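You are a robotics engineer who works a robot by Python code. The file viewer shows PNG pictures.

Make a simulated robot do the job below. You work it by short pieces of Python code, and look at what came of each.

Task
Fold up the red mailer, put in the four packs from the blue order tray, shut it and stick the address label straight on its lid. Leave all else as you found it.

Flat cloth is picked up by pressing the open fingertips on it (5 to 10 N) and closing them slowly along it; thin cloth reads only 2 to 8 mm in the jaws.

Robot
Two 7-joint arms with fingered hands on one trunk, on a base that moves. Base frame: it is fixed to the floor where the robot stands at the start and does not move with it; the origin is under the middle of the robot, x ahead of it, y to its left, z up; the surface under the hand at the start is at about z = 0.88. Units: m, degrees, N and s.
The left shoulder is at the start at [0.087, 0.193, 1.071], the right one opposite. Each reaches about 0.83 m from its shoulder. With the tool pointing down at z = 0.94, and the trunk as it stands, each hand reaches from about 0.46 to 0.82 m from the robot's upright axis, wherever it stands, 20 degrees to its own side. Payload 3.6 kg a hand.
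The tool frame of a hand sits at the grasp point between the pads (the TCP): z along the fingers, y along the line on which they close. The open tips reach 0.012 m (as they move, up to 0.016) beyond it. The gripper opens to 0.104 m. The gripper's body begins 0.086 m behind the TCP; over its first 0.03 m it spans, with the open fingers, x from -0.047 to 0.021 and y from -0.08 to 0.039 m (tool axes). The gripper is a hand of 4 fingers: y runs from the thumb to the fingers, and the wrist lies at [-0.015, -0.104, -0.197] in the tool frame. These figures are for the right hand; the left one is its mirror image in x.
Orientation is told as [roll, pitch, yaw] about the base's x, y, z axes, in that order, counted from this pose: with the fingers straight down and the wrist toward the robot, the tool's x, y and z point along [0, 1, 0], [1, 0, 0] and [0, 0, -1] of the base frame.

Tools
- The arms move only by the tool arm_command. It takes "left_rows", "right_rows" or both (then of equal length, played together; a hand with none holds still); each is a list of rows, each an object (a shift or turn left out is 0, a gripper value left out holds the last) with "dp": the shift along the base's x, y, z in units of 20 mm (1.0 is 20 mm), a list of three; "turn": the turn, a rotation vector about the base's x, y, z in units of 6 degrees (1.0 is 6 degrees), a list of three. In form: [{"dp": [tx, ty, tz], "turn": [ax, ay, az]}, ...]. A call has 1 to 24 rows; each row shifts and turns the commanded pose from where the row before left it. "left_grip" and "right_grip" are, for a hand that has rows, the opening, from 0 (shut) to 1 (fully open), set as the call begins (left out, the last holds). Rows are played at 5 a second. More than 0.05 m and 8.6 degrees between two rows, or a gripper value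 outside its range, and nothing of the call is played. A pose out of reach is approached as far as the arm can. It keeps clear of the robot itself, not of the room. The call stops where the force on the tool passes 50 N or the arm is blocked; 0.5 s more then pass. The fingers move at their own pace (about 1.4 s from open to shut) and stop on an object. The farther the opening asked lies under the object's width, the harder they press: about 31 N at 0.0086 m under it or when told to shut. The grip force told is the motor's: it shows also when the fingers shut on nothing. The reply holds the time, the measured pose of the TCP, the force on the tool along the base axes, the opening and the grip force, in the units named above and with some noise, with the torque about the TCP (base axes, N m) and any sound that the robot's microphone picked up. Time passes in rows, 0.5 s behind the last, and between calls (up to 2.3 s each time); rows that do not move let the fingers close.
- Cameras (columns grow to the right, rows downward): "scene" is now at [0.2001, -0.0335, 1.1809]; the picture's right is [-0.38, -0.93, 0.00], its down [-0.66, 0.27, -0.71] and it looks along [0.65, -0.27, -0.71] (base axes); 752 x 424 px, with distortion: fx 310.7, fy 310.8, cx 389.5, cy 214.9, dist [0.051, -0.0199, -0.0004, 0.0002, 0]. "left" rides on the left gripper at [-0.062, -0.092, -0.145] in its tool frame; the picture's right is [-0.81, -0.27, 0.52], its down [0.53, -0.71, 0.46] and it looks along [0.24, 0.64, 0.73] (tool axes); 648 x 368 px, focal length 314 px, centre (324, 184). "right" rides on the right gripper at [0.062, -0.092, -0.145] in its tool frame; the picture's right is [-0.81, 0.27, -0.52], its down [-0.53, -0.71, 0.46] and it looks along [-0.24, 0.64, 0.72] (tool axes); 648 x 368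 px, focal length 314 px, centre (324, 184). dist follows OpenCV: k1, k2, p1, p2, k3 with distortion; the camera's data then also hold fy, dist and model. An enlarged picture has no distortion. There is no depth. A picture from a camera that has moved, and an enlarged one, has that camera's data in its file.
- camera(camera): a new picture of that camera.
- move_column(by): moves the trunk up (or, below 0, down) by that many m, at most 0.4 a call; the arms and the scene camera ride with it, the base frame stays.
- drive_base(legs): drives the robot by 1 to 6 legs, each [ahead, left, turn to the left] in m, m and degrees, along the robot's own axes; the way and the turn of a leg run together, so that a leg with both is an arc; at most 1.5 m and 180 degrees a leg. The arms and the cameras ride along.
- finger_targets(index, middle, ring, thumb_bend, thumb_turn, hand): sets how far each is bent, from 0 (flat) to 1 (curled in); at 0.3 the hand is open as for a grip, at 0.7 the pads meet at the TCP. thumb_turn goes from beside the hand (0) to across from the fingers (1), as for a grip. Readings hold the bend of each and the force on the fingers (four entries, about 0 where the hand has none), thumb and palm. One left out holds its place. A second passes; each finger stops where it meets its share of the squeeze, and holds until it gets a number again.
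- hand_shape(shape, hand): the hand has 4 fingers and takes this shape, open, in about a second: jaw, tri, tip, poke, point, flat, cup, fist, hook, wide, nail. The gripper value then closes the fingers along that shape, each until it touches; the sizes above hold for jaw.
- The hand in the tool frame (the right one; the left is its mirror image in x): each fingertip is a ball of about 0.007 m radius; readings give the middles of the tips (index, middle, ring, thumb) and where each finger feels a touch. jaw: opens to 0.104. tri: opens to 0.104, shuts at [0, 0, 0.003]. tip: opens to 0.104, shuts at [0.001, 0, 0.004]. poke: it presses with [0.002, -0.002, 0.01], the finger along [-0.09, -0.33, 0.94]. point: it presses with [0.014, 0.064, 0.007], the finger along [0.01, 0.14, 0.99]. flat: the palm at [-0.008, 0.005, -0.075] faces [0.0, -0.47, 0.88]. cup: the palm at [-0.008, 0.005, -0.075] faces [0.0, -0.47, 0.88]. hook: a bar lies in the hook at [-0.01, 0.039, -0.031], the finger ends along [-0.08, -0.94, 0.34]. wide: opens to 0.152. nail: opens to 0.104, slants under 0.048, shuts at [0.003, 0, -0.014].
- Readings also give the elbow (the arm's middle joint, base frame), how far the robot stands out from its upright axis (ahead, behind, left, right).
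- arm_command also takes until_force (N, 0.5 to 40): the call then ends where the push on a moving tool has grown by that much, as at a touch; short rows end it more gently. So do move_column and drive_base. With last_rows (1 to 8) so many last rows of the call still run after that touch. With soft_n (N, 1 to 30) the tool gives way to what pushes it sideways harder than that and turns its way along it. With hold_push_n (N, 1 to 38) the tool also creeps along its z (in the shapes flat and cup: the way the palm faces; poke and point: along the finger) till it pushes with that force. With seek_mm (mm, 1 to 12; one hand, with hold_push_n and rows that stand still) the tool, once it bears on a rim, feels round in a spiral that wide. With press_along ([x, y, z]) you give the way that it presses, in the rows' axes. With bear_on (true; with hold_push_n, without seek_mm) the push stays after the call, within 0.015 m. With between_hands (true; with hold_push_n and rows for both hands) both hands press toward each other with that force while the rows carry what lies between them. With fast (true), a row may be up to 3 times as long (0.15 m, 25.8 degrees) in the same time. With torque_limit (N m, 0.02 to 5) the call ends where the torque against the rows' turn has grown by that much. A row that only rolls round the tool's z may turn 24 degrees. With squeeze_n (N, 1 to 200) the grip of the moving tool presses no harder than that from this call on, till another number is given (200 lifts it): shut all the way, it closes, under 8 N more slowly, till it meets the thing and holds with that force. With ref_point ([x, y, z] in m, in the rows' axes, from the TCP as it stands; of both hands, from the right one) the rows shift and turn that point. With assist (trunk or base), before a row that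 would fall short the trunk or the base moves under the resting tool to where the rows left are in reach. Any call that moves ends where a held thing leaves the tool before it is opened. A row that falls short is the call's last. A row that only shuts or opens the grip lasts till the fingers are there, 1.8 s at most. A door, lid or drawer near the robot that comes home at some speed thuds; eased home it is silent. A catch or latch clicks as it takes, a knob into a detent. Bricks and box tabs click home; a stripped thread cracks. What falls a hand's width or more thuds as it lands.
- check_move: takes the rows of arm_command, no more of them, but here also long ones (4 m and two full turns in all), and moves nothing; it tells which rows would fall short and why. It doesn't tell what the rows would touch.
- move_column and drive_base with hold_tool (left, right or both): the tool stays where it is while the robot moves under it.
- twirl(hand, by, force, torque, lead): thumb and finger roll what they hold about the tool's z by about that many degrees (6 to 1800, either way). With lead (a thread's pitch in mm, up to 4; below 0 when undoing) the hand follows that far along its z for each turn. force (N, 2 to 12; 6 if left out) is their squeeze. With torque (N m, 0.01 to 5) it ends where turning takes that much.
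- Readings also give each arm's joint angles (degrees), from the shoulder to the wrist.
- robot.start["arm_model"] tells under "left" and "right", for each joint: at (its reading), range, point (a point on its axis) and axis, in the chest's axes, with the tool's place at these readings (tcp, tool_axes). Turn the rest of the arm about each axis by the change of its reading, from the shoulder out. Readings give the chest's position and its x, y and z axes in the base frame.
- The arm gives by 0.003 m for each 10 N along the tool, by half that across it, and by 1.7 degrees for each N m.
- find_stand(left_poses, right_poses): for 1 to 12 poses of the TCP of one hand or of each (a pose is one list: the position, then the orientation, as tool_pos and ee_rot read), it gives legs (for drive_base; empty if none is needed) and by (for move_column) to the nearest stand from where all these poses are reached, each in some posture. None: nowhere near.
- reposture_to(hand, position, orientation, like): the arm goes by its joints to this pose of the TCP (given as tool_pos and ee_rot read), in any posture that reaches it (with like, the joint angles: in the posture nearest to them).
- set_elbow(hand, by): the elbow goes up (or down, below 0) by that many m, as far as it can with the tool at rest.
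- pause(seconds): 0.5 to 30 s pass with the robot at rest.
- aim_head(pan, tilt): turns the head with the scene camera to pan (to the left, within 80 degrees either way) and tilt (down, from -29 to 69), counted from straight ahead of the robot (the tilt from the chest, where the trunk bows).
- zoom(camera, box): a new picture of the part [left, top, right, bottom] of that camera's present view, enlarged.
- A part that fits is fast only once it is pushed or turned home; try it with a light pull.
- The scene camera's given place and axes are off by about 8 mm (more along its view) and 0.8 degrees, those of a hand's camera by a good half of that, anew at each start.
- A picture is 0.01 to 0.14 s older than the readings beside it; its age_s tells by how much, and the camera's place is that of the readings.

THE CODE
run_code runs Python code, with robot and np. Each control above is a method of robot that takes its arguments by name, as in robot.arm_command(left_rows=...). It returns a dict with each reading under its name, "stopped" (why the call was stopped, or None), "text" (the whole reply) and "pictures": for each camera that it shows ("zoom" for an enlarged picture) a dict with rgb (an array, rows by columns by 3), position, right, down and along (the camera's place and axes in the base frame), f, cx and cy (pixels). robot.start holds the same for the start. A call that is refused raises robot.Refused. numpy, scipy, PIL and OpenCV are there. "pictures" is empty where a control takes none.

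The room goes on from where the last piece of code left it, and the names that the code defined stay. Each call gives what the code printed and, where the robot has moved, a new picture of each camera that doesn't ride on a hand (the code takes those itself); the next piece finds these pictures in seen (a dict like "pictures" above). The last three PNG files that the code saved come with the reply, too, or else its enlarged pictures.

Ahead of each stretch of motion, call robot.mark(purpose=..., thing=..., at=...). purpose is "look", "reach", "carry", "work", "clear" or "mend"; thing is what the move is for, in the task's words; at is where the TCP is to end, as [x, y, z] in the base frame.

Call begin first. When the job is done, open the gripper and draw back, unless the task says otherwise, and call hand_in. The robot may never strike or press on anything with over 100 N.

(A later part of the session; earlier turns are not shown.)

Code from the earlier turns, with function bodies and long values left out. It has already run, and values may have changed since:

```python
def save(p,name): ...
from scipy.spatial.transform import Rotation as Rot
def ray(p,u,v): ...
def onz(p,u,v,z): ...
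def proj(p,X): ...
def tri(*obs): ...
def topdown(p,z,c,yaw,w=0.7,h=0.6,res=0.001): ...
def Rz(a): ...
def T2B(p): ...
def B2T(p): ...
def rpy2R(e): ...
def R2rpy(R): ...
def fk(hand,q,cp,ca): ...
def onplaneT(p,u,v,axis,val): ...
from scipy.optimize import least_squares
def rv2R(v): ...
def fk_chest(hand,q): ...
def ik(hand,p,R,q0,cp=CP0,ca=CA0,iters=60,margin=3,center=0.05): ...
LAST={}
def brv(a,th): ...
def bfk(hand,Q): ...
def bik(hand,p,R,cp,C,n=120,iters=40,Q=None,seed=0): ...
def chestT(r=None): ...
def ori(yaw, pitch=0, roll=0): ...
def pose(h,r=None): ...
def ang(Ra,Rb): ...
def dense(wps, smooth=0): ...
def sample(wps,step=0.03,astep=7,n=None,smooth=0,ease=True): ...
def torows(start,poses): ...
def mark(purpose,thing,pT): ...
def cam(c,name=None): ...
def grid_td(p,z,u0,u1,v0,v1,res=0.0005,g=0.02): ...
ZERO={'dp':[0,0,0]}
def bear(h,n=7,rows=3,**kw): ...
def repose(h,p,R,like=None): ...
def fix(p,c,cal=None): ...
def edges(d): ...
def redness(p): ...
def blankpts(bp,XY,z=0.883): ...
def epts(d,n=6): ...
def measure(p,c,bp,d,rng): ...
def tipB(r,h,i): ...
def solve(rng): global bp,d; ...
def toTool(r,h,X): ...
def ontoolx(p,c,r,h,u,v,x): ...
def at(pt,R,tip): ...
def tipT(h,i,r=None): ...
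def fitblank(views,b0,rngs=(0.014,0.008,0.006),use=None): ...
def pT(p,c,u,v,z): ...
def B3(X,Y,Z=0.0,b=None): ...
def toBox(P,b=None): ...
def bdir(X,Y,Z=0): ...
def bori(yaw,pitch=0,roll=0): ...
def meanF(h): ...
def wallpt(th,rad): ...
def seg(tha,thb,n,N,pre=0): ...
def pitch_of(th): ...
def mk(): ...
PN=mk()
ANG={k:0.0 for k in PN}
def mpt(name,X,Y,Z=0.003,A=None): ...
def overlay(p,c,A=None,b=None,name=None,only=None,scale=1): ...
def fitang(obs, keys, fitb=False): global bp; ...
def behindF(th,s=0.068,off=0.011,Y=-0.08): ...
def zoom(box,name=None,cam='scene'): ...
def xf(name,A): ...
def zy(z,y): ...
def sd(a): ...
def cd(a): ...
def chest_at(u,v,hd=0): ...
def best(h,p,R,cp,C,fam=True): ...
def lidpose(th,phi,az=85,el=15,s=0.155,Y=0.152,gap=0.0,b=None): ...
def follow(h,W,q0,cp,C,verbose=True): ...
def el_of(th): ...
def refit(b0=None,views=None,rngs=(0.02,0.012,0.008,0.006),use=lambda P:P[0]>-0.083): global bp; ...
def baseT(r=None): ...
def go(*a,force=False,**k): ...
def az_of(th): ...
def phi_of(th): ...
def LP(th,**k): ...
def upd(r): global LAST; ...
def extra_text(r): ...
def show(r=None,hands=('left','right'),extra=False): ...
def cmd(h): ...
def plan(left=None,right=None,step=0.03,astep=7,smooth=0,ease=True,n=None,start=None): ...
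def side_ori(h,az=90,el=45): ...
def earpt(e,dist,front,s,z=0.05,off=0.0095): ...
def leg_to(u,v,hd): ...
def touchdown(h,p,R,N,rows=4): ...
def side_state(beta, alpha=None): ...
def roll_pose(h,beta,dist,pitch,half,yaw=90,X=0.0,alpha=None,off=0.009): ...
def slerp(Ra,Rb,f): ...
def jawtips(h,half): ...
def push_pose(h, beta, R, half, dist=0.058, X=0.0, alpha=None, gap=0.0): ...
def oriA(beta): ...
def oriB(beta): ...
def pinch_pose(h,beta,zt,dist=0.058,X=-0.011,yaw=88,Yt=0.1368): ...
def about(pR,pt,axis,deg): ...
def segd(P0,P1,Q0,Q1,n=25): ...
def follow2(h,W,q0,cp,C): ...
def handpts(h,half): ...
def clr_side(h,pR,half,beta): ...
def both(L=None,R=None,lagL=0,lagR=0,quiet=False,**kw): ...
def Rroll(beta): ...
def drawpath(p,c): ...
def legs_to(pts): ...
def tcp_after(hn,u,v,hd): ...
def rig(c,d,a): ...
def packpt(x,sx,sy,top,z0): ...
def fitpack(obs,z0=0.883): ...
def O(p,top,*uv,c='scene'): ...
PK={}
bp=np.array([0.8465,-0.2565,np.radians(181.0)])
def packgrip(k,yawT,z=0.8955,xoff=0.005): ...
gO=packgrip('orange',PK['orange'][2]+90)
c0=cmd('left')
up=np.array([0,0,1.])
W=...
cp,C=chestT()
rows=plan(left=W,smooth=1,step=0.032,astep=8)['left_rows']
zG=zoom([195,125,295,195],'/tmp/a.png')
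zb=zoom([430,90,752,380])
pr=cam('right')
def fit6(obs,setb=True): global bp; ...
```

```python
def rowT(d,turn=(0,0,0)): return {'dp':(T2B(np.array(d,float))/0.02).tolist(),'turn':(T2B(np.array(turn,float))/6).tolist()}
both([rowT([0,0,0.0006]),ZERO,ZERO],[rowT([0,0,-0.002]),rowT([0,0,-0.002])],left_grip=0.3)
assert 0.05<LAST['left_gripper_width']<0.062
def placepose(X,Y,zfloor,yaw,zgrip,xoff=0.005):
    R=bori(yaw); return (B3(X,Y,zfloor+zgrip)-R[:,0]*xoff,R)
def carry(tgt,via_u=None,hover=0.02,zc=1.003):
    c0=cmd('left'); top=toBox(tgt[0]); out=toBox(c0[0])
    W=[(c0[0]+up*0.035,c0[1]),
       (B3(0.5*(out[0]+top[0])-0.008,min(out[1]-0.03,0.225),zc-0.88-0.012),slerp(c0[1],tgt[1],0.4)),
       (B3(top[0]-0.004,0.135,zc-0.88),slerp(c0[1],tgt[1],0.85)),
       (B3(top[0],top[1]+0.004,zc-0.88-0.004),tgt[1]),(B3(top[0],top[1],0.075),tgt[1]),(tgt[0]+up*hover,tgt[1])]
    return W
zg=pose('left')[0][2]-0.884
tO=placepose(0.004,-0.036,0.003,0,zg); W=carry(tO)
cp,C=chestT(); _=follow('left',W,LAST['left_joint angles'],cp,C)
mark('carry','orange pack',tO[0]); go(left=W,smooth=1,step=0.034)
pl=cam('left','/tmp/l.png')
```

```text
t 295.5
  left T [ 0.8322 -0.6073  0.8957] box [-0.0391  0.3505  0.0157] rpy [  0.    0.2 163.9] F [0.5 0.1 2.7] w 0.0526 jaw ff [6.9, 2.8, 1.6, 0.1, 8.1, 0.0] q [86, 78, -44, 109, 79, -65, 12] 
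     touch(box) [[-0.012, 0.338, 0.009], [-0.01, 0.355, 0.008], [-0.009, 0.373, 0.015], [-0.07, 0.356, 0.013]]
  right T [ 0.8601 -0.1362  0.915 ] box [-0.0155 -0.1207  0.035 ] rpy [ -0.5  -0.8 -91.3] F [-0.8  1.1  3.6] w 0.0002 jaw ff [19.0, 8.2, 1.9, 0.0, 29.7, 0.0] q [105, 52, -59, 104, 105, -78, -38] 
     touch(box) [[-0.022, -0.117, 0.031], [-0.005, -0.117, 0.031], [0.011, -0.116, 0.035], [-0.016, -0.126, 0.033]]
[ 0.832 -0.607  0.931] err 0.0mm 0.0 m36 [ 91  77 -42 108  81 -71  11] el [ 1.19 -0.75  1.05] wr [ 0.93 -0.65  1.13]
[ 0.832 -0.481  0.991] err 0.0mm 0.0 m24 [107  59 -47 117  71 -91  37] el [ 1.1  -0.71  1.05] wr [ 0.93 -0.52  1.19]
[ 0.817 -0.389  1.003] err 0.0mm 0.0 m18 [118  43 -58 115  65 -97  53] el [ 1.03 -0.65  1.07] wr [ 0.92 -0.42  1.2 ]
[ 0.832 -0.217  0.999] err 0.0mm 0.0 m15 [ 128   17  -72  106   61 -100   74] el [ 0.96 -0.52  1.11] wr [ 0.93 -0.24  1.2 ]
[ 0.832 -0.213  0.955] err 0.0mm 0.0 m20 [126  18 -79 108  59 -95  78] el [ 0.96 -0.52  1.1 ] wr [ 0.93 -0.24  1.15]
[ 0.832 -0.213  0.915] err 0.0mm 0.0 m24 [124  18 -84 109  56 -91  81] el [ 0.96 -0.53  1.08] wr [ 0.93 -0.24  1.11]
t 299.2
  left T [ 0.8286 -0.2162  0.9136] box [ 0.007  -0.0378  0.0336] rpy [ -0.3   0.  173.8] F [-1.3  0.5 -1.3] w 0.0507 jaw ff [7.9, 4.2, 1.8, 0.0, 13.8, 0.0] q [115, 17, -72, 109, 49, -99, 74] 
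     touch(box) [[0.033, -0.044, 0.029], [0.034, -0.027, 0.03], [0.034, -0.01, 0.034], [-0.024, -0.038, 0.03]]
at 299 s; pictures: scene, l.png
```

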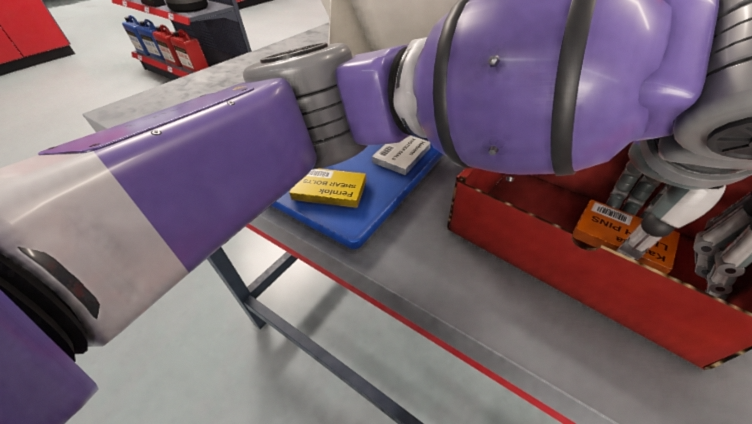

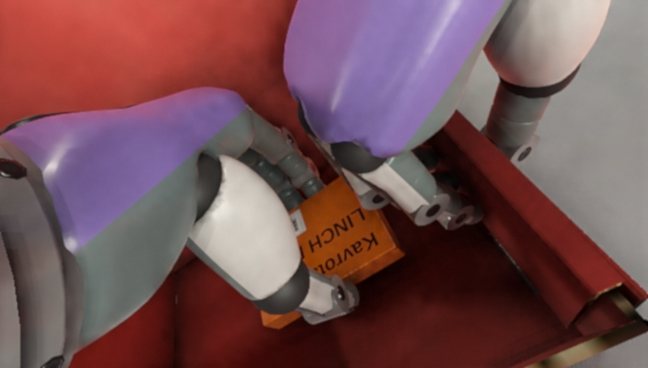

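```python
def setdown(tgt):
    c0=cmd('left'); go(left=[(np.r_[c0[0][:2],tgt[0][2]+0.0005],c0[1])],step=0.008,quiet=True); show(hands=['left'])
def leave_to(g,grip_rel,thing,zc=0.998,zpre=0.028,**kw):
    c0=cmd('left'); b=toBox(c0[0]); out=toBox(g[0])
    W=[(B3(b[0],b[1],0.07),c0[1]),(B3(b[0],b[1]+0.015,zc-0.88-0.006),c0[1]),(B3(0.75*b[0]+0.25*out[0]-0.005,0.145,zc-0.88),slerp(c0[1],g[1],0.35)),
       (B3(out[0],max(0.21,out[1]-0.035),0.085),slerp(c0[1],g[1],0.85)),(g[0]+up*zpre,g[1]),g]
    rows=plan(left=W,smooth=1,step=0.036,astep=8)['left_rows']
    mark('reach',thing,g[0]); return both([ZERO]+rows,None,left_grip=grip_rel,**kw)
setdown(tO)
PK['yellow'][:2]=[0.928,-0.5545]
gY=packgrip('yellow',PK['yellow'][2]+90,z=0.8962)
leave_to(gY,0.70,'yellow pack')
pl=cam('left','/tmp/l.png'); pr=cam('right','/tmp/r.png')
```

```text
t 300.4
  left T [ 0.8303 -0.2155  0.8959] box [ 0.0055 -0.0387  0.0159] rpy [ -0.3   0.  173.8] F [-0.5 -0.2 -1. ] w 0.0497 jaw ff [7.8, 4.4, 2.0, 0.0, 14.0, 0.0] q [114, 17, -75, 109, 48, -97, 76] 
     touch(box) [[0.033, -0.045, 0.011], [0.033, -0.027, 0.012], [0.032, -0.01, 0.016], [-0.026, -0.038, 0.012]]
   STOP: stopped in row 11 (left hand): the force on the tool passed its limit at 54 N (the readings are from after the stop); the commanded pose is now the measured one
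t 303.8
  left T [ 0.8848 -0.4007  0.9735] box [-0.0689  0.1395  0.0935] rpy [  -2.8    0.4 -178.5] F [-1.5 15.3  3. ] w 0.0642 jaw ff [0.1, 17.1, 0.0, 0.0, 0.0, 0.0] q [123, 53, -66, 132, 69, -97, 75] 
     touch(box) [None, [-0.024, 0.153, 0.082], None, None]
  right T [ 0.8593 -0.1583  0.9223] box [-0.0172 -0.0987  0.0423] rpy [ -1.   -3.2 -89.6] F [ -0.3 -13.9   2.3] w 0.0032 jaw ff [21.8, 14.7, 7.6, 0.0, 29.3, 0.1] q [106, 49, -58, 105, 106, -78, -37] 
     touch(box) [[-0.025, -0.086, 0.036], [-0.005, -0.084, 0.036], [0.008, -0.082, 0.041], [-0.019, -0.095, 0.043]]
  * stops so far 1, the hardest at 54 N
at 304 s; hardest force stop 54 N; pictures: scene, l.png, r.png
```

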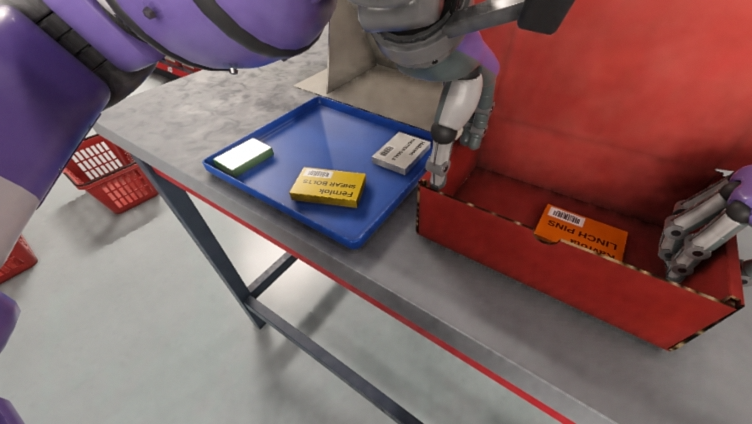

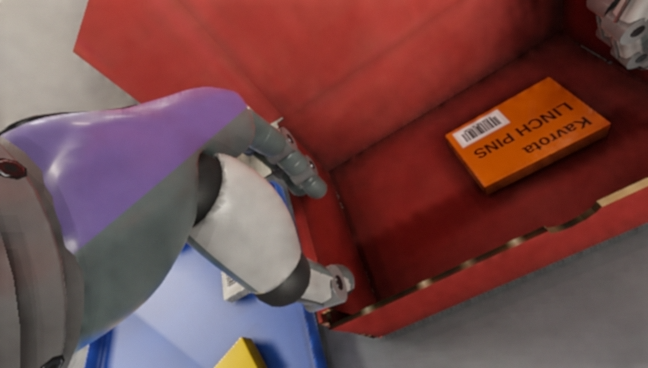

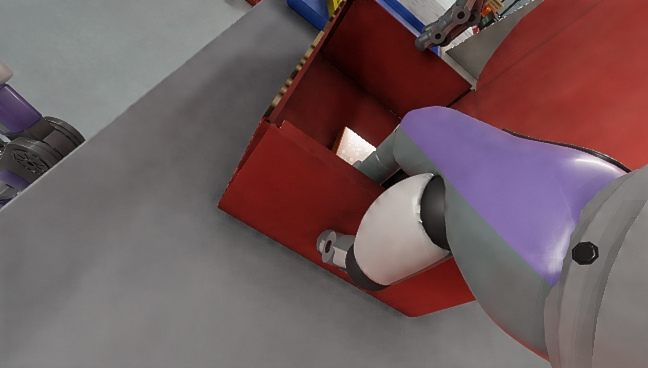

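```python
c0=(np.array([0.8303,-0.2155,0.8959]),ori(173.8)); b=toBox(c0[0]); g=gY; out=toBox(g[0]); zc=0.998
W=[(B3(b[0],b[1],0.07),c0[1]),(B3(b[0],b[1]+0.015,zc-0.88-0.006),c0[1]),(B3(0.75*b[0]+0.25*out[0]-0.005,0.145,zc-0.88),slerp(c0[1],g[1],0.35)),
       (B3(out[0],max(0.21,out[1]-0.035),0.085),slerp(c0[1],g[1],0.85)),(g[0]+up*0.028,g[1]),g]
rows=plan(left=W,smooth=1,step=0.036,astep=8,start={'left':c0})['left_rows']; p=c0[0].copy()
for r_ in rows: p=p+B2T(np.array(r_['dp'])*0.02); print(toBox(p).round(3))
print(LAST['text'])
```

```text
[ 0.005 -0.039  0.035]
[ 0.005 -0.034  0.069]
[ 0.    -0.007  0.089]
[-0.007  0.026  0.097]
[-0.018  0.059  0.099]
[-0.034  0.089  0.098]
[-0.048  0.119  0.092]
[-0.06   0.151  0.097]
[-0.073  0.183  0.094]
[-0.088  0.213  0.088]
[-0.108  0.239  0.077]
[-0.124  0.265  0.06 ]
[-0.126  0.283  0.032]
[-0.126  0.283  0.016]
time_s: 303.8
left_tool_pos: [0.6678, -0.7053, 0.9735]
left_ee_rot: [-2.8, 0.4, 159.3]
left_force: [4.4, 14.7, 3.0]
left_torque: [0.2, 0.12, -0.72]
left_gripper_width: 0.0642
left_grasp_force: 11.8
left_shape: jaw
left_bend: [0.45, 0.4, 0.42, 0.48, 1.0]
left_finger forces: [0.1, 17.1, 0.0, 0.0, 0.0, 0.0]
left_fingertips: [[-0.0065, 0.0377, 0.0042], [0.0054, 0.046, 0.0045], [0.0281, 0.0446, 0.001], [-0.0009, -0.0311, 0.003]]
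left_touch: [-, [0.0081, 0.0468, 0.0108], -, -]
left_joint angles: [123.0, 53.2, -66.1, 132.5, 69.3, -96.8, 74.8]
left_elbow: [0.727, -1.0386, 1.0795]
right_tool_pos: [0.7358, -0.4713, 0.9223]
right_ee_rot: [-1.0, -3.2, -111.8]
right_force: [-5.5, -12.8, 2.3]
right_torque: [-0.26, -0.08, 0.36]
right_gripper_width: 0.0032
right_grasp_force: 30.9
right_shape: jaw
right_bend: [0.59, 0.6, 0.61, 0.74, 1.0]
right_finger forces: [21.8, 14.7, 7.6, 0.0, 29.3, 0.1]
right_fingertips: [[0.0062, 0.0175, 0.0072], [-0.014, 0.0167, 0.0075], [-0.0291, 0.0174, 0.0027], [0.0014, 0.0002, -0.001]]
right_touch: [[0.006, 0.0128, 0.0073], [-0.014, 0.0132, 0.0068], [-0.0271, 0.0137, 0.0028], [0.0013, 0.0038, -0.0007]]
right_joint angles: [106.0, 49.1, -57.6, 104.7, 106.1, -77.8, -36.8]
right_elbow: [1.0201, -0.2513, 1.0135]
left joints allow a turn about the tool's z of: [230.0, -120.0]
trunk travel left (down, up): [-0.302, 0.234]
robot x, y, heading: [1.1535, -0.7475, 158.7]
stands out: [0.549, 0.284, 0.496, 0.49]
chest position: [1.0875, -0.7187, 1.0818]
chest axes: [[-0.7713, 0.2953, -0.5638], [-0.3583, -0.9336, 0.0012], [-0.526, 0.203, 0.8259]]
head pan, tilt: [31.9, 45.9]
stops so far: 1, the hardest at 54 N
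stopped in row 11 (left hand): the force on the tool passed its limit at 54 N (the readings are from after the stop); the commanded pose is now the measured one
at 304 s; pictures: none, as the robot has not moved
```

```python
def fillet(c0,W,r=0.025):
    P=[c0]+list(W); out=[]
    for i in range(1,len(P)-1):
        a,b,c=P[i-1],P[i],P[i+1]; la=np.linalg.norm(b[0]-a[0]); lc=np.linalg.norm(c[0]-b[0])
        if la<1e-4 or lc<1e-4: out.append(b); continue
        d=min(r,0.45*la,0.45*lc); fa=1-d/la; fc=d/lc
        A=(a[0]+(b[0]-a[0])*fa,slerp(a[1],b[1],fa)); Cc=(b[0]+(c[0]-b[0])*fc,slerp(b[1],c[1],fc))
        for t in (0,0.25,0.5,0.75,1):
            out.append(((1-t)**2*A[0]+2*t*(1-t)*b[0]+t*t*Cc[0],slerp(slerp(A[1],b[1],t),slerp(b[1],Cc[1],t),t)))
    return out+[P[-1]]
def rowposes(c0,rows):
    p,R=c0[0].copy(),c0[1]; out=[]
    for r_ in rows:
        p=p+B2T(np.array(r_.get('dp',[0,0,0]))*0.02); R=rv2R(np.radians(B2T(np.array(r_.get('turn',[0,0,0]),float)*6)))@R; out.append((p.copy(),R))
    return out
from matplotlib.path import Path as MPath
def paneldist(k,b,A=None):
    R,t=xf(k,A or ANG); l=(b-t)@R; poly=np.array(PN[k][3]); dz=np.abs(l[:,2]-0.0015)-0.0015
    a=poly; e=np.roll(poly,-1,0)-poly; f=np.clip(((l[:,None,:2]-a)*e).sum(2)/(e*e).sum(1),0,1)
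    d2=np.linalg.norm(l[:,None,:2]-a-f[...,None]*e,axis=2).min(1)
    x,y=l[:,0][:,None],l[:,1][:,None]; a2=np.roll(poly,-1,0)
    with np.errstate(divide='ignore',invalid='ignore'):
        ins=(((a[:,1]>y)!=(a2[:,1]>y))&(x<(a2[:,0]-a[:,0])*(y-a[:,1])/(a2[:,1]-a[:,1])+a[:,0])).sum(1)%2==1
    d2[ins]=0
    return np.where(ins,dz,np.hypot(d2,np.maximum(dz,0)))
```

```text
Traceback (most recent call last):
  File "code132", line 17, in <module>
    from matplotlib.path import Path as MPath
ModuleNotFoundError: No module named 'matplotlib'
at 304 s; pictures: none, as the robot has not moved
```

```python
def paneldist(k,b,A=None):
    R,t=xf(k,A or ANG); l=(b-t)@R; poly=np.array(PN[k][3],float); dz=np.abs(l[:,2]-0.0015)-0.0015
    a=poly; a2=np.roll(poly,-1,0); e=a2-a; f=np.clip(((l[:,None,:2]-a)*e).sum(2)/((e*e).sum(1)+1e-12),0,1)
    d2=np.linalg.norm(l[:,None,:2]-a-f[...,None]*e,axis=2).min(1)
    x,y=l[:,0][:,None],l[:,1][:,None]
    with np.errstate(divide='ignore',invalid='ignore'):
        ins=(((a[:,1]>y)!=(a2[:,1]>y))&(x<e[:,0]*(y-a[:,1])/e[:,1]+a[:,0])).sum(1)%2==1
    return np.where(ins,dz,np.hypot(d2,np.maximum(dz,0)))
def hand_spheres(h,half):
    s=1 if h=='right' else -1
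    P=handpts(h,half)
    P+=[('palm',[-0.012*s,0.0,-0.105],0.032),('palm2',[-0.012*s,-0.04,-0.125],0.032),('cuff',[-0.013*s,-0.07,-0.155],0.036),('wrist',[-0.015*s,-0.104,-0.197],0.042),('cam',[0.062*s,-0.092,-0.15],0.024)]
    return P
def clear_box(h,poses,half,extra=(),panels=None,A=None,n=3,verbose=True,sub=3):
    S_=hand_spheres(h,half)+list(extra); T=np.array([t for _,t,_ in S_],float); rr=np.array([r for *_,r in S_]); worst=[]
    PP=[poses[0]]+[(a[0]+(b[0]-a[0])*f,slerp(a[1],b[1],f)) for a,b in zip(poses[:-1],poses[1:]) for f in np.arange(1,sub+1)/sub]
    ks=panels or [k for k in PN if k not in('floor','eFL','eBL','eFR','eBR')]
    for i,(p,R) in enumerate(PP):
        b=np.array([toBox(p+R@t) for t in T]); D=np.array([paneldist(k,b,A)-rr for k in ks]); a,j=np.unravel_index(D.argmin(),D.shape); worst.append((D[a,j],i/sub,ks[a],S_[j][0]))
    if verbose: print(' clear:',' '.join('%d:%s/%s %.0f'%(np.ceil(i),k,nm,d*1000) for d,i,k,nm in [min(worst[j:j+sub]) for j in range(1,len(worst),sub)]))
    return min(worst)
def route(h,W,r=0.025,step=0.034,astep=8,n=None,ease=True):
    c0=cmd(h); rows=plan(**{h:fillet(c0,W,r)},step=step,astep=astep,n=n,ease=ease)[h+'_rows']; return rows,[c0]+rowposes(c0,rows)
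mark('mend','red mailer (free the finger from its wall)',pose('left')[0]+[0,0.008,0.035])
both([rowT([0,0.008,0.001]),rowT([0,0.004,0.012]),rowT([0,-0.002,0.022])],None,left_grip=0.70)
zb=zoom([400,80,752,380],'/tmp/z.png'); pl=cam('left','/tmp/l.png'); pr=cam('right','/tmp/r.png')
```

```text
t 305.4
  left T [ 0.884  -0.3991  1.0091] box [-0.0679  0.1379  0.1291] rpy [  -2.     0.5 -176. ] F [-0.3 -0.   0.4] w 0.0708 jaw ff [0.0, 0.0, 0.1, 0.1, 0.0, 0.0] q [127, 50, -64, 129, 73, -103, 76] 
  right T [ 0.861  -0.155   0.9191] box [-0.0184 -0.1022  0.0391] rpy [ -0.8  -2.8 -90.3] F [ 0.9 -0.1 -1.6] w 0.0031 jaw ff [19.9, 11.4, 2.4, 0.1, 33.2, 0.1] q [106, 50, -58, 105, 106, -77, -37] 
     touch(box) [[-0.026, -0.091, 0.033], [-0.011, -0.092, 0.033], [0.007, -0.092, 0.04], [-0.021, -0.101, 0.04]]
  * stops so far 1, the hardest at 54 N
at 305 s; pictures: scene, z.png, l.png, r.png
```

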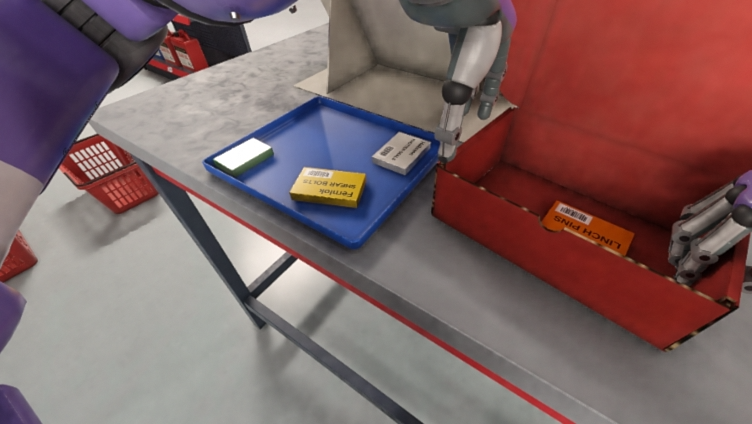

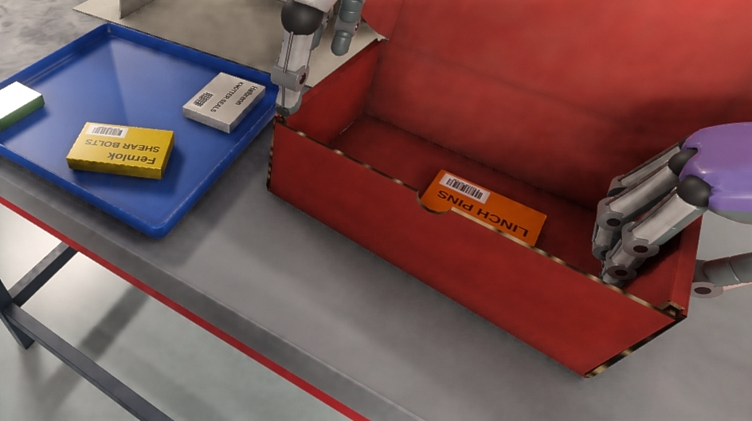

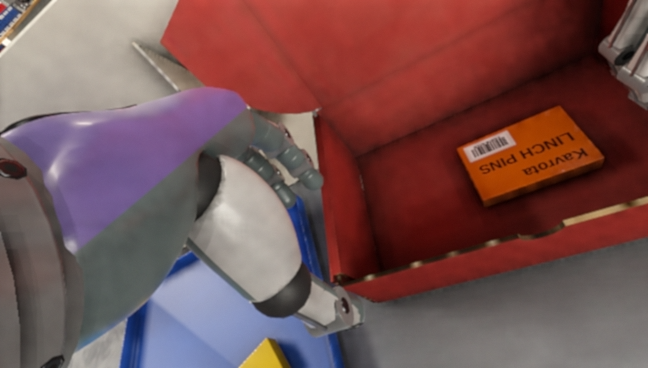

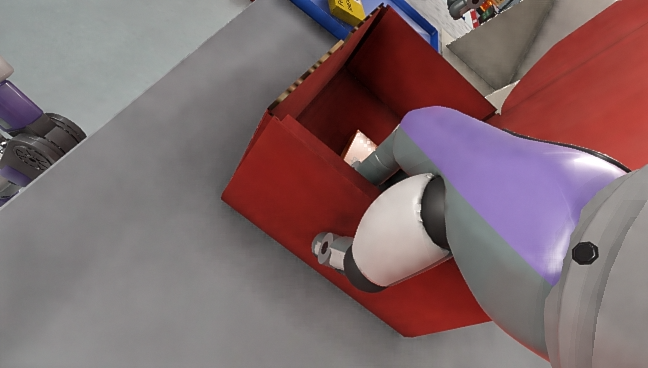

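```python
x=fit6([(zb,'scene',(-.084,.127,.083),275,118),(zb,'scene',(-.083,.126,0),267,190),(zb,'scene',(-.083,-.126,0),586,377),(zb,'scene',(-.084,-.127,.083),686,316),
      (pr,'right',(-.082,-.127,0),221,198),(pr,'right',(.082,-.127,0),405,337),(pr,'right',(-.084,-.127,.083),268,110),(pr,'right',(-.083,.127,.085),385,5),
      (pl,'left',(-.083,.127,.085),331,281),(pl,'left',(.081,.127,.085),314,113)])
c0=cmd('left')
W=[(np.array([0.905,-0.47,1.005]),slerp(c0[1],gY[1],0.55)),(gY[0]+[-0.002,0.006,0.06],slerp(c0[1],gY[1],0.97)),(gY[0]+up*0.025,gY[1]),gY]
L,PP=route('left',W,step=0.03); clear_box('left',PP,0.044)
mark('reach','yellow pack',gY[0])
both(L,[rowT([0,0,-0.003]),ZERO,ZERO,rowT([0,0,0.008]),rowT([0,0,0.01]),rowT([0,0,0.006])],right_grip=0.28)
pl=cam('left','/tmp/l.png'); pr=cam('right','/tmp/r.png'); zb=zoom([400,80,752,380],'/tmp/z.png')
```

```text
box [ 8.300e+02 -2.781e+02  3.100e+00 -1.700e+00 -7.000e-01  1.710e+02] res [-3.2  0.2 -0.9  1.7 -0.2  2.2 -0.6  1.1 -2.7  0.5  1.1  2.9  1.8  0.4
  2.6 -0.4 -1.1 -0.5 -2.6  0.6]
 clear: 1:sL/i 31 2:sL/i 33 3:sL/i 48 4:oL/i 68 5:oL/i 87 6:oL/thb 105 7:oL/thb2 121 8:F/cam 114 9:F/cam 106
t 307.6
  left T [ 0.9257 -0.547   0.8954] box [-0.1365  0.2507  0.0154] rpy [ 0.000e+00 -1.000e-01 -1.562e+02] F [ 0.5 -0.3  0.5] w 0.0708 jaw ff [0.1, 0.3, 0.0, 0.1, 0.0, 0.0] q [110, 80, -70, 142, 56, -91, 82] 
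     touch(box) [None, [-0.104, 0.281, 0.004], None, None]
  right T [ 0.8588 -0.1548  0.9415] box [-0.0092 -0.1263  0.0615] rpy [ -0.8  -2.8 -90.3] F [ 0.1 -0.6  0. ] w 0.0309 jaw ff [0.1, 0.0, 0.0, 0.0, 0.0, 0.0] q [108, 49, -57, 104, 107, -80, -36] 
  * stops so far 1, the hardest at 54 N
at 308 s; pictures: scene, l.png, r.png, z.png
```

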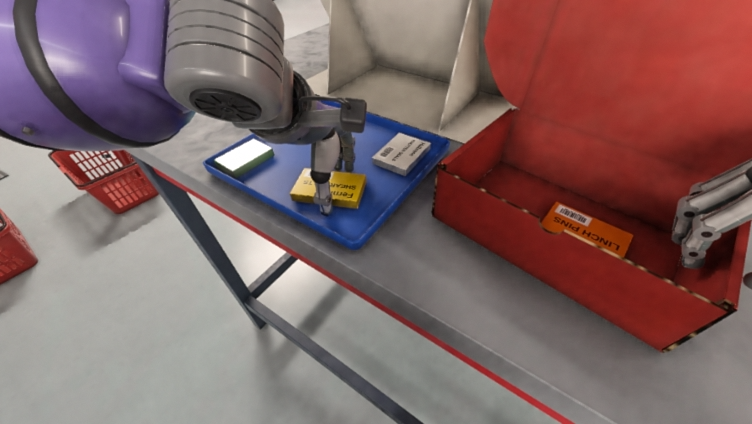

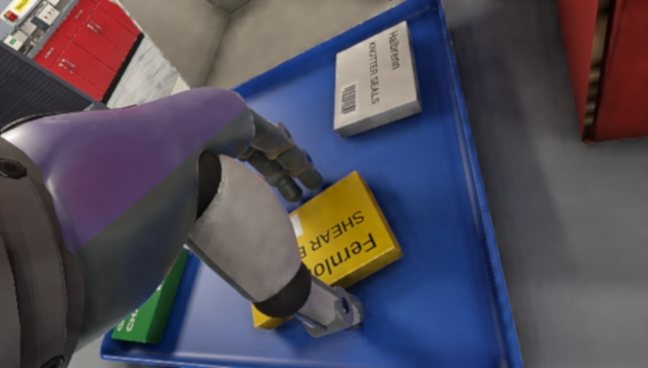

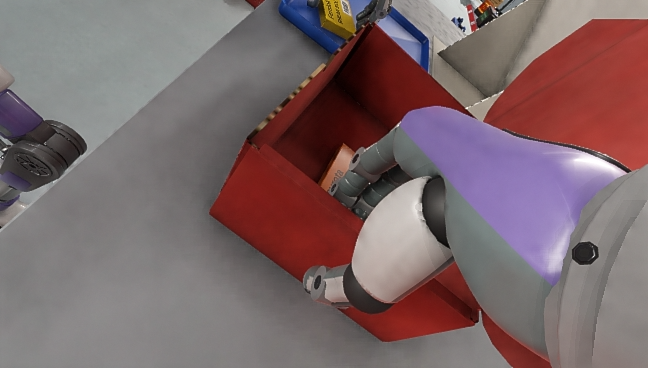

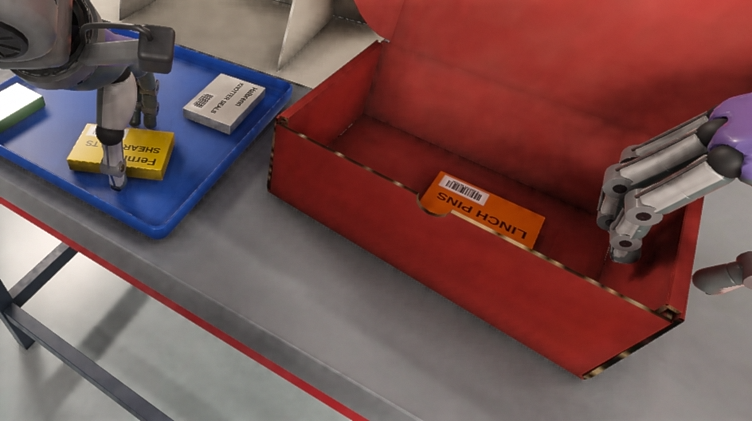

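```python
x=fit6([(zb,'scene',(-.084,.127,.083),275,119),(zb,'scene',(-.083,.126,0),267,190),(zb,'scene',(-.083,-.126,0),585,378),(zb,'scene',(-.084,-.127,.083),683,319),
      (pr,'right',(-.082,-.127,0),209,212),(pr,'right',(.082,-.127,0),384,341),(pr,'right',(-.084,-.127,.083),246,138),(pr,'right',(-.083,.127,.085),370,22),
      (pl,'left',(-.083,.126,0),584,141)])
for uv in ((441,170),(546,217)): print('orange',toBox(pT(zb,'scene',*uv,0.8965)).round(3))
plG=pl; zlG=zoom([60,220,240,368],'/tmp/a.png',cam='left')
mark('reach','yellow pack',gY[0])
both([rowT([0,0,0.0006]),ZERO,ZERO],None,left_grip=0.3)
assert 0.046<LAST['left_gripper_width']<0.062
def packsph(k,g,xoff=0.005):
    # spheres along the held pack's lower rim, tool frame
    p,R=pose('left'); out=[]
    for sx in (-1,0,1):
        for sy in (-1,0,1):
            if sx or sy: out.append(('pk',R.T@(packpt(PK[k],sx,sy,False,0.884)+[0,0,0.004]-p),0.003))
    return out
def carry2(tgt,zc=0.125,hover=0.0005):
    c0=cmd('left'); top=toBox(tgt[0]); out=toBox(c0[0])
    return [(c0[0]+up*0.04,c0[1]),(B3(0.6*out[0]+0.4*top[0]-0.004,min(out[1]-0.02,0.215),zc),slerp(c0[1],tgt[1],0.45)),
       (B3(top[0],top[1],zc),tgt[1]),(tgt[0]+up*hover,tgt[1])]
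zg=pose('left')[0][2]-0.884; sp=packsph('yellow',gY)
tY=placepose(0.004,0.049,0.003,0,zg); W=carry2(tY)
L,PP=route('left',W,r=0.03,step=0.03); clear_box('left',PP,0.034,extra=sp); clear_box('left',PP[-4:],0.043)
cp,C=chestT(); _=follow('left',W,LAST['left_joint angles'],cp,C)
```

```text
box [ 828.  -278.     2.6   -1.1   -1.3  170.9] res [-2.1  0.3 -0.1  1.4 -2.4  1.3 -2.2  1.3 -1.1  0.2  1.5  1.8  2.4 -0.5
  4.  -1.7  2.5  0.1]
orange [0.03  0.018 0.016]
orange [ 0.033 -0.068  0.016]
t 309.0
  left T [ 0.9257 -0.5469  0.8957] box [-0.1388  0.2502  0.0157] rpy [-1.000e-01  0.000e+00 -1.562e+02] F [0.3 0.5 0.5] w 0.0487 jaw ff [8.7, 4.5, 1.9, 0.0, 14.0, 0.1] q [110, 80, -70, 142, 56, -91, 82] 
     touch(box) [[-0.113, 0.26, 0.011], [-0.122, 0.273, 0.01], [-0.131, 0.288, 0.015], [-0.163, 0.233, 0.013]]
  right T [ 0.8588 -0.1548  0.9414] box [-0.011  -0.1265  0.0614] rpy [ -0.8  -2.8 -90.3] F [-0.   0.3 -0.2] w 0.0309 jaw ff [0.0, 0.0, 0.1, 0.0, 0.0, 0.0] q [108, 49, -57, 104, 107, -80, -36] 
  * stops so far 1, the hardest at 54 N
 clear: 1:oL/pk 94 2:oL/pk 88 3:oL/pk 73 4:oL/pk 59 5:oL/pk 46 6:sL/pk 31 7:sL/pk 28 8:sL/i 28 9:sL/m 28 10:sL/pk 28 11:sL/pk 24 12:iL/pk 17 13:iL/pk 18 14:iL/pk 18 15:iL/pk 18
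 clear: 1:lid/r3 19 2:B/r3 18 3:B/r3 17
[ 0.926 -0.547  0.936] err 0.0mm 0.0 m 3 [116  79 -66 141  64 -95  79] el [ 1.19 -0.75  1.07] wr [ 1.03 -0.52  1.13]
[ 0.879 -0.504  1.005] err 0.0mm 0.0 m16 [125  67 -63 128  73 -97  64] el [ 1.13 -0.73  1.09] wr [ 0.98 -0.5   1.2 ]
[ 0.817 -0.321  1.005] err 0.0mm 0.0 m23 [129  35 -71 112  68 -92  62] el [ 1.   -0.61  1.11] wr [ 0.92 -0.35  1.2 ]
[ 0.817 -0.321  0.895] err 0.0mm 0.0 m27 [118  38 -80 117  55 -84  68] el [ 1.01 -0.62  1.05] wr [ 0.92 -0.35  1.09]
at 309 s; pictures: scene, a.png
```

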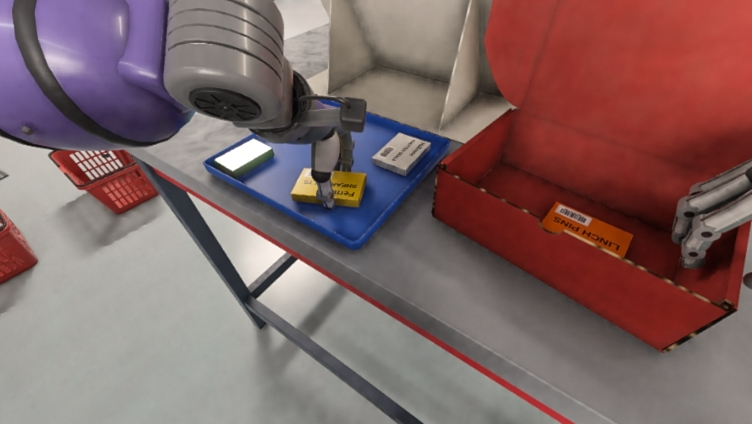

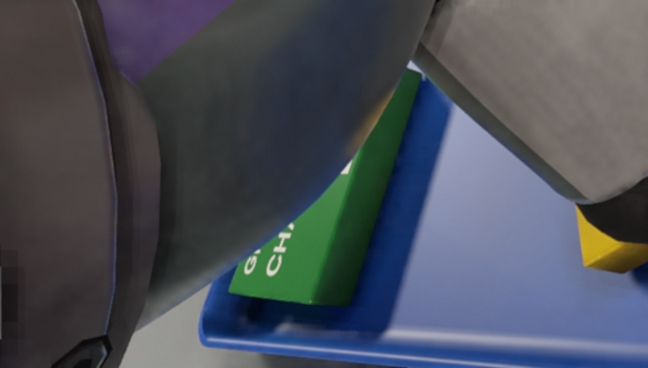

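```python
zlW=zoom([280,0,480,150],'/tmp/a.png',cam='left'); zsW=zoom([360,100,460,185],'/tmp/b.png'); zsG=zoom([195,125,295,195],'/tmp/c.png')
```

```text
at 309 s; pictures: a.png, b.png, c.png
```

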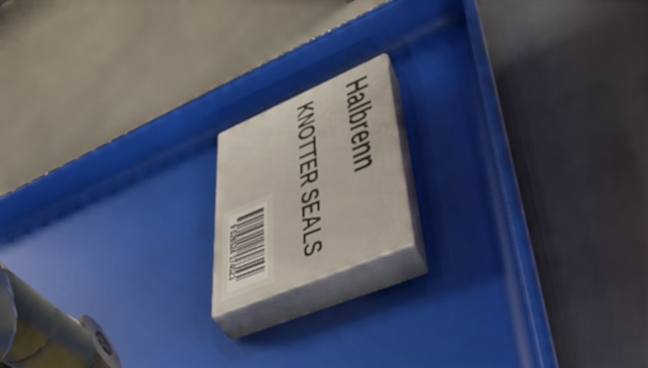

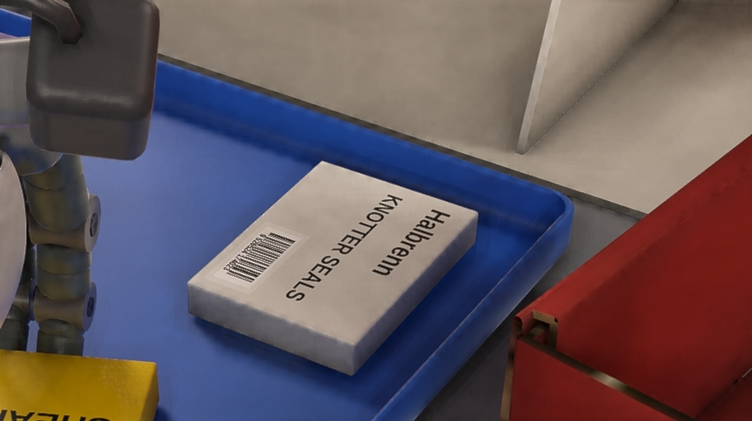

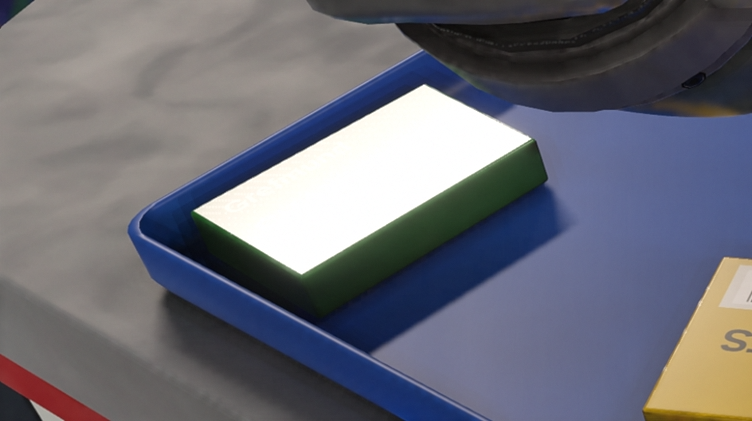

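```python
print('white L',); fitpack(O(zlW,1,(219,133),(387,54),(415,246),(212,318),c='left')+O(zlW,0,(427,272),(234,339),c='left'),z0=0.884)
print('white S',); fitpack(O(zsW,1,(323,162),(477,211),(355,346),(188,284))+O(zsW,0,(353,375),(190,312)),z0=0.884)
for z in (0.893,0.896,0.899,0.902):
    print(z,'far rim L',[pT(zlW,'left',*uv,z).round(4)[:2].tolist() for uv in ((100,149),(300,46))],'S',[pT(zsW,'scene',*uv,z).round(4)[:2].tolist() for uv in ((200,73),(450,157))])
    print('   right rim L',[pT(zlW,'left',*uv,z).round(4)[:2].tolist() for uv in ((490,100),(535,320))],'S',[pT(zsW,'scene',*uv,z).round(4)[:2].tolist() for uv in ((500,283),(400,393))])
    print('   near rim L',[pT(zlG,'left',*uv,z).round(4)[:2].tolist() for uv in ((300,344),(600,359))],'S',[pT(zsG,'scene',*uv,z).round(4)[:2].tolist() for uv in ((200,265),(440,394))])
print('green L top',[pT(zlG,'left',*uv,0.8966).round(4)[:2].tolist() for uv in ((229,291),(311,303))],'bot',pT(zlG,'left',348,305,0.884).round(4))
fitpack(O(zsG,1,(423,84),(534,140),(303,275),(192,211))+O(zsG,0,(548,179),(321,317)),z0=0.884)
for a,b in (((229,291),(192,211)),((311,303),(303,275))):
    X,e=tri((fix(zlG,'left'),*a),(fix(zsG,'scene'),*b)); print(B2T(X).round(4),e)
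```

```text
white L
[ 0.8063 -0.5166  1.6718  0.0801  0.0574  0.011 ] rms 0.39
white S
[ 0.8043 -0.5143  2.1102  0.0799  0.0572  0.0105] rms 0.12
0.893 far rim L [[0.7395, -0.6026], [0.737, -0.5181]] S [[0.7379, -0.6137], [0.7377, -0.5114]]
   right rim L [[0.8017, -0.4639], [0.8763, -0.4636]] S [[0.7914, -0.4643], [0.8526, -0.4635]]
   near rim L [[0.994, -0.6903], [0.9912, -0.5812]] S [[0.9901, -0.7132], [0.9894, -0.6281]]
0.896 far rim L [[0.7446, -0.5995], [0.7422, -0.5167]] S [[0.7423, -0.6104], [0.7421, -0.5092]]
   right rim L [[0.8055, -0.4637], [0.8786, -0.4635]] S [[0.7952, -0.4626], [0.8558, -0.4618]]
   near rim L [[0.9939, -0.6855], [0.9911, -0.5786]] S [[0.9918, -0.7088], [0.9911, -0.6247]]
0.899 far rim L [[0.7497, -0.5965], [0.7473, -0.5154]] S [[0.7467, -0.6071], [0.7466, -0.507]]
   right rim L [[0.8093, -0.4635], [0.8809, -0.4633]] S [[0.7991, -0.4609], [0.859, -0.4601]]
   near rim L [[0.9938, -0.6806], [0.9911, -0.576]] S [[0.9935, -0.7044], [0.9929, -0.6212]]
0.902 far rim L [[0.7548, -0.5935], [0.7525, -0.5141]] S [[0.7512, -0.6038], [0.751, -0.5048]]
   right rim L [[0.8131, -0.4633], [0.8832, -0.4631]] S [[0.803, -0.4593], [0.8622, -0.4584]]
   near rim L [[0.9937, -0.6758], [0.991, -0.5734]] S [[0.9953, -0.7001], [0.9946, -0.6178]]
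green L top [[0.9821, -0.7298], [0.984, -0.6854]] bot [ 0.9835 -0.6874  0.884 ]
[ 0.9462 -0.7053 -2.0777  0.0686  0.0444  0.0123] rms 0.1
[ 0.9823 -0.7225  0.9003] [0.0, 0.0]
[ 0.9842 -0.6776  0.9014] [0.0, 0.0]
at 309 s; pictures: none, as the robot has not moved
```

```python
tY=placepose(0.003,-0.032,0.003+0.0128,0,zg); c0=cmd('left'); top=toBox(tY[0]); out=toBox(c0[0])
W=[(c0[0]+up*0.04,c0[1]),(B3(0.6*out[0]+0.4*top[0]-0.004,0.215,0.125),slerp(c0[1],tY[1],0.45)),(B3(top[0],-0.012,0.125),tY[1]),(B3(top[0],-0.018,top[2]+0.022),tY[1]),(tY[0]+up*0.008,tY[1])]
L,PP=route('left',W,r=0.035,step=0.03); clear_box('left',PP,0.034,extra=sp)
L+= [rowT([0,0,-0.005]),rowT([0,0,-0.0025])]
mark('carry','yellow pack',tY[0]); both(L,None)
pl=cam('left','/tmp/l.png')
```

```text
clear: 1:oL/pk 94 2:oL/pk 89 3:oL/pk 75 4:oL/pk 60 5:oL/pk 48 6:sL/pk 34 7:sL/pk 28 8:sL/pk 28 9:sL/m 28 10:sL/pk 29 11:sL/pk 28 12:sL/pk 35 13:lid/i3 32 14:lid/i3 26 15:lid/i3 25 16:lid/i3 24 17:B/i3 24
t 313.1
  left T [ 0.8315 -0.2413  0.9089] box [ 0.0023 -0.0368  0.0289] rpy [  0.2   0.  171.4] F [-0.   1.1 -0.7] w 0.0481 jaw ff [7.8, 4.1, 2.2, 0.0, 13.9, 0.1] q [120, 24, -79, 113, 54, -92, 75] 
     touch(box) [[0.029, -0.042, 0.025], [0.028, -0.026, 0.026], [0.028, -0.008, 0.029], [-0.026, -0.036, 0.026]]
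  right T [ 0.8587 -0.1548  0.9414] box [-0.0109 -0.1265  0.0614] rpy [ -0.8  -2.8 -90.3] F [-0.1 -0.6 -0.5] w 0.0309 jaw ff [0.0, 0.1, 0.0, 0.0, 0.0, 0.0] q [108, 49, -58, 104, 107, -79, -36] 
  * stops so far 1, the hardest at 54 N
at 313 s; pictures: scene, l.png
```

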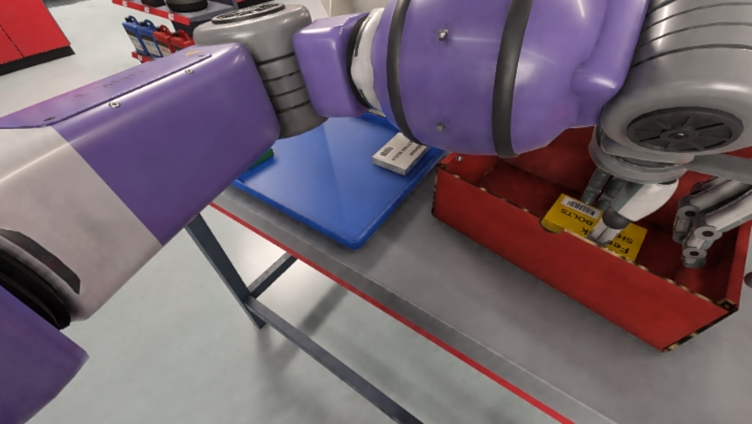

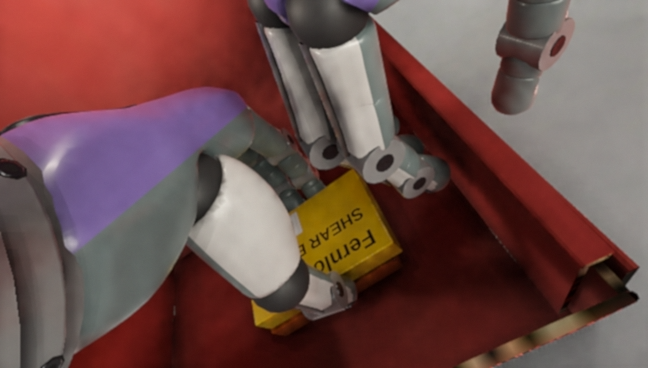

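```python
THL=np.array([0,-0.0495,0.003]); RG=ori(177.9)
gG=at([0.9855,-0.6965,0.9125],RG,THL)
c0=cmd('left'); b=toBox(c0[0])
W=[(B3(b[0],b[1]+0.008,0.06),c0[1]),(B3(b[0]-0.004,b[1]+0.03,0.125),c0[1]),(B3(-0.06,0.19,0.125),slerp(c0[1],RG,0.5)),(gG[0]+[-0.008,0.03,0.055],RG),(gG[0]+up*0.02,RG),gG]
L,PP=route('left',W,r=0.035,step=0.036); clear_box('left',PP,0.05)
cp,C=chestT(); _=follow('left',W,LAST['left_joint angles'],cp,C)
mark('reach','green pack',gG[0]-up*0.012); both([rowT([0,0,-0.001]),ZERO]+L,None,left_grip=0.82); print(LAST['left_fingertips'])
pl=cam('left','/tmp/l.png'); zlG=zoom([230,220,450,368],'/tmp/a.png',cam='left'); zsG=zoom([195,125,295,195],'/tmp/c.png')
```

```text
clear: 1:B/i2 15 2:B/i2 17 3:lid/i2 20 4:lid/i2 26 5:F/thb 34 6:sL/m 31 7:sL/i 28 8:sL/i 29 9:sL/i 48 10:oL/i 75 11:oL/i 103 12:oL/i 132 13:oL/i 162 14:oL/i 192 15:oL/i 223 16:oL/i2 248 17:oL/cam 256
[ 0.83  -0.249  0.94 ] err 0.0mm 0.0 m23 [125  25 -78 112  59 -92  74] el [ 0.97 -0.56  1.08] wr [ 0.93 -0.28  1.14]
[ 0.831 -0.272  1.005] err 0.0mm 0.0 m21 [133  28 -75 111  68 -94  70] el [ 0.99 -0.57  1.12] wr [ 0.93 -0.3   1.2 ]
[ 0.857 -0.475  1.005] err 0.0mm 0.0 m21 [129  64 -69 123  76 -88  51] el [ 1.11 -0.72  1.1 ] wr [ 0.96 -0.5   1.2 ]
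[ 0.928 -0.665  0.97 ] err 0.0mm 0.0 m23 [120  99 -67 121  88 -71  20] el [ 1.3  -0.76  1.09] wr [ 1.03 -0.68  1.17]
[ 0.936 -0.695  0.936] err 0.0mm 0.0 m25 [115 104 -71 119  89 -62  14] el [ 1.32 -0.76  1.09] wr [ 1.04 -0.71  1.13]
[ 0.936 -0.695  0.916] err 0.0mm 0.0 m24 [112 105 -72 120  87 -57  15] el [ 1.33 -0.76  1.09] wr [ 1.04 -0.71  1.11]
t 317.3
  left T [ 0.9338 -0.6976  0.9147] box [-0.1705  0.3977  0.0347] rpy [ 1.000e-01 -2.000e-01  1.775e+02] F [ 0.4 -0.1  0.8] w 0.0856 jaw ff [0.0, 0.0, 0.1, 0.1, 0.1, 0.1] q [110, 105, -71, 119, 88, -57, 14] 
  right T [ 0.8588 -0.1547  0.9416] box [-0.0111 -0.1267  0.0616] rpy [ -0.8  -2.8 -90.3] F [ 0.6  0.8 -0.1] w 0.0309 jaw ff [0.0, 0.0, 0.1, 0.1, 0.0, 0.1] q [109, 49, -58, 104, 108, -80, -36] 
  * stops so far 1, the hardest at 54 N
[[-0.0065, 0.0493, 0.0043], [0.0111, 0.0495, 0.0045], [0.0286, 0.0499, 0.0011], [-0.0005, -0.0504, 0.0029]]
at 317 s; pictures: scene, l.png, a.png, c.png
```

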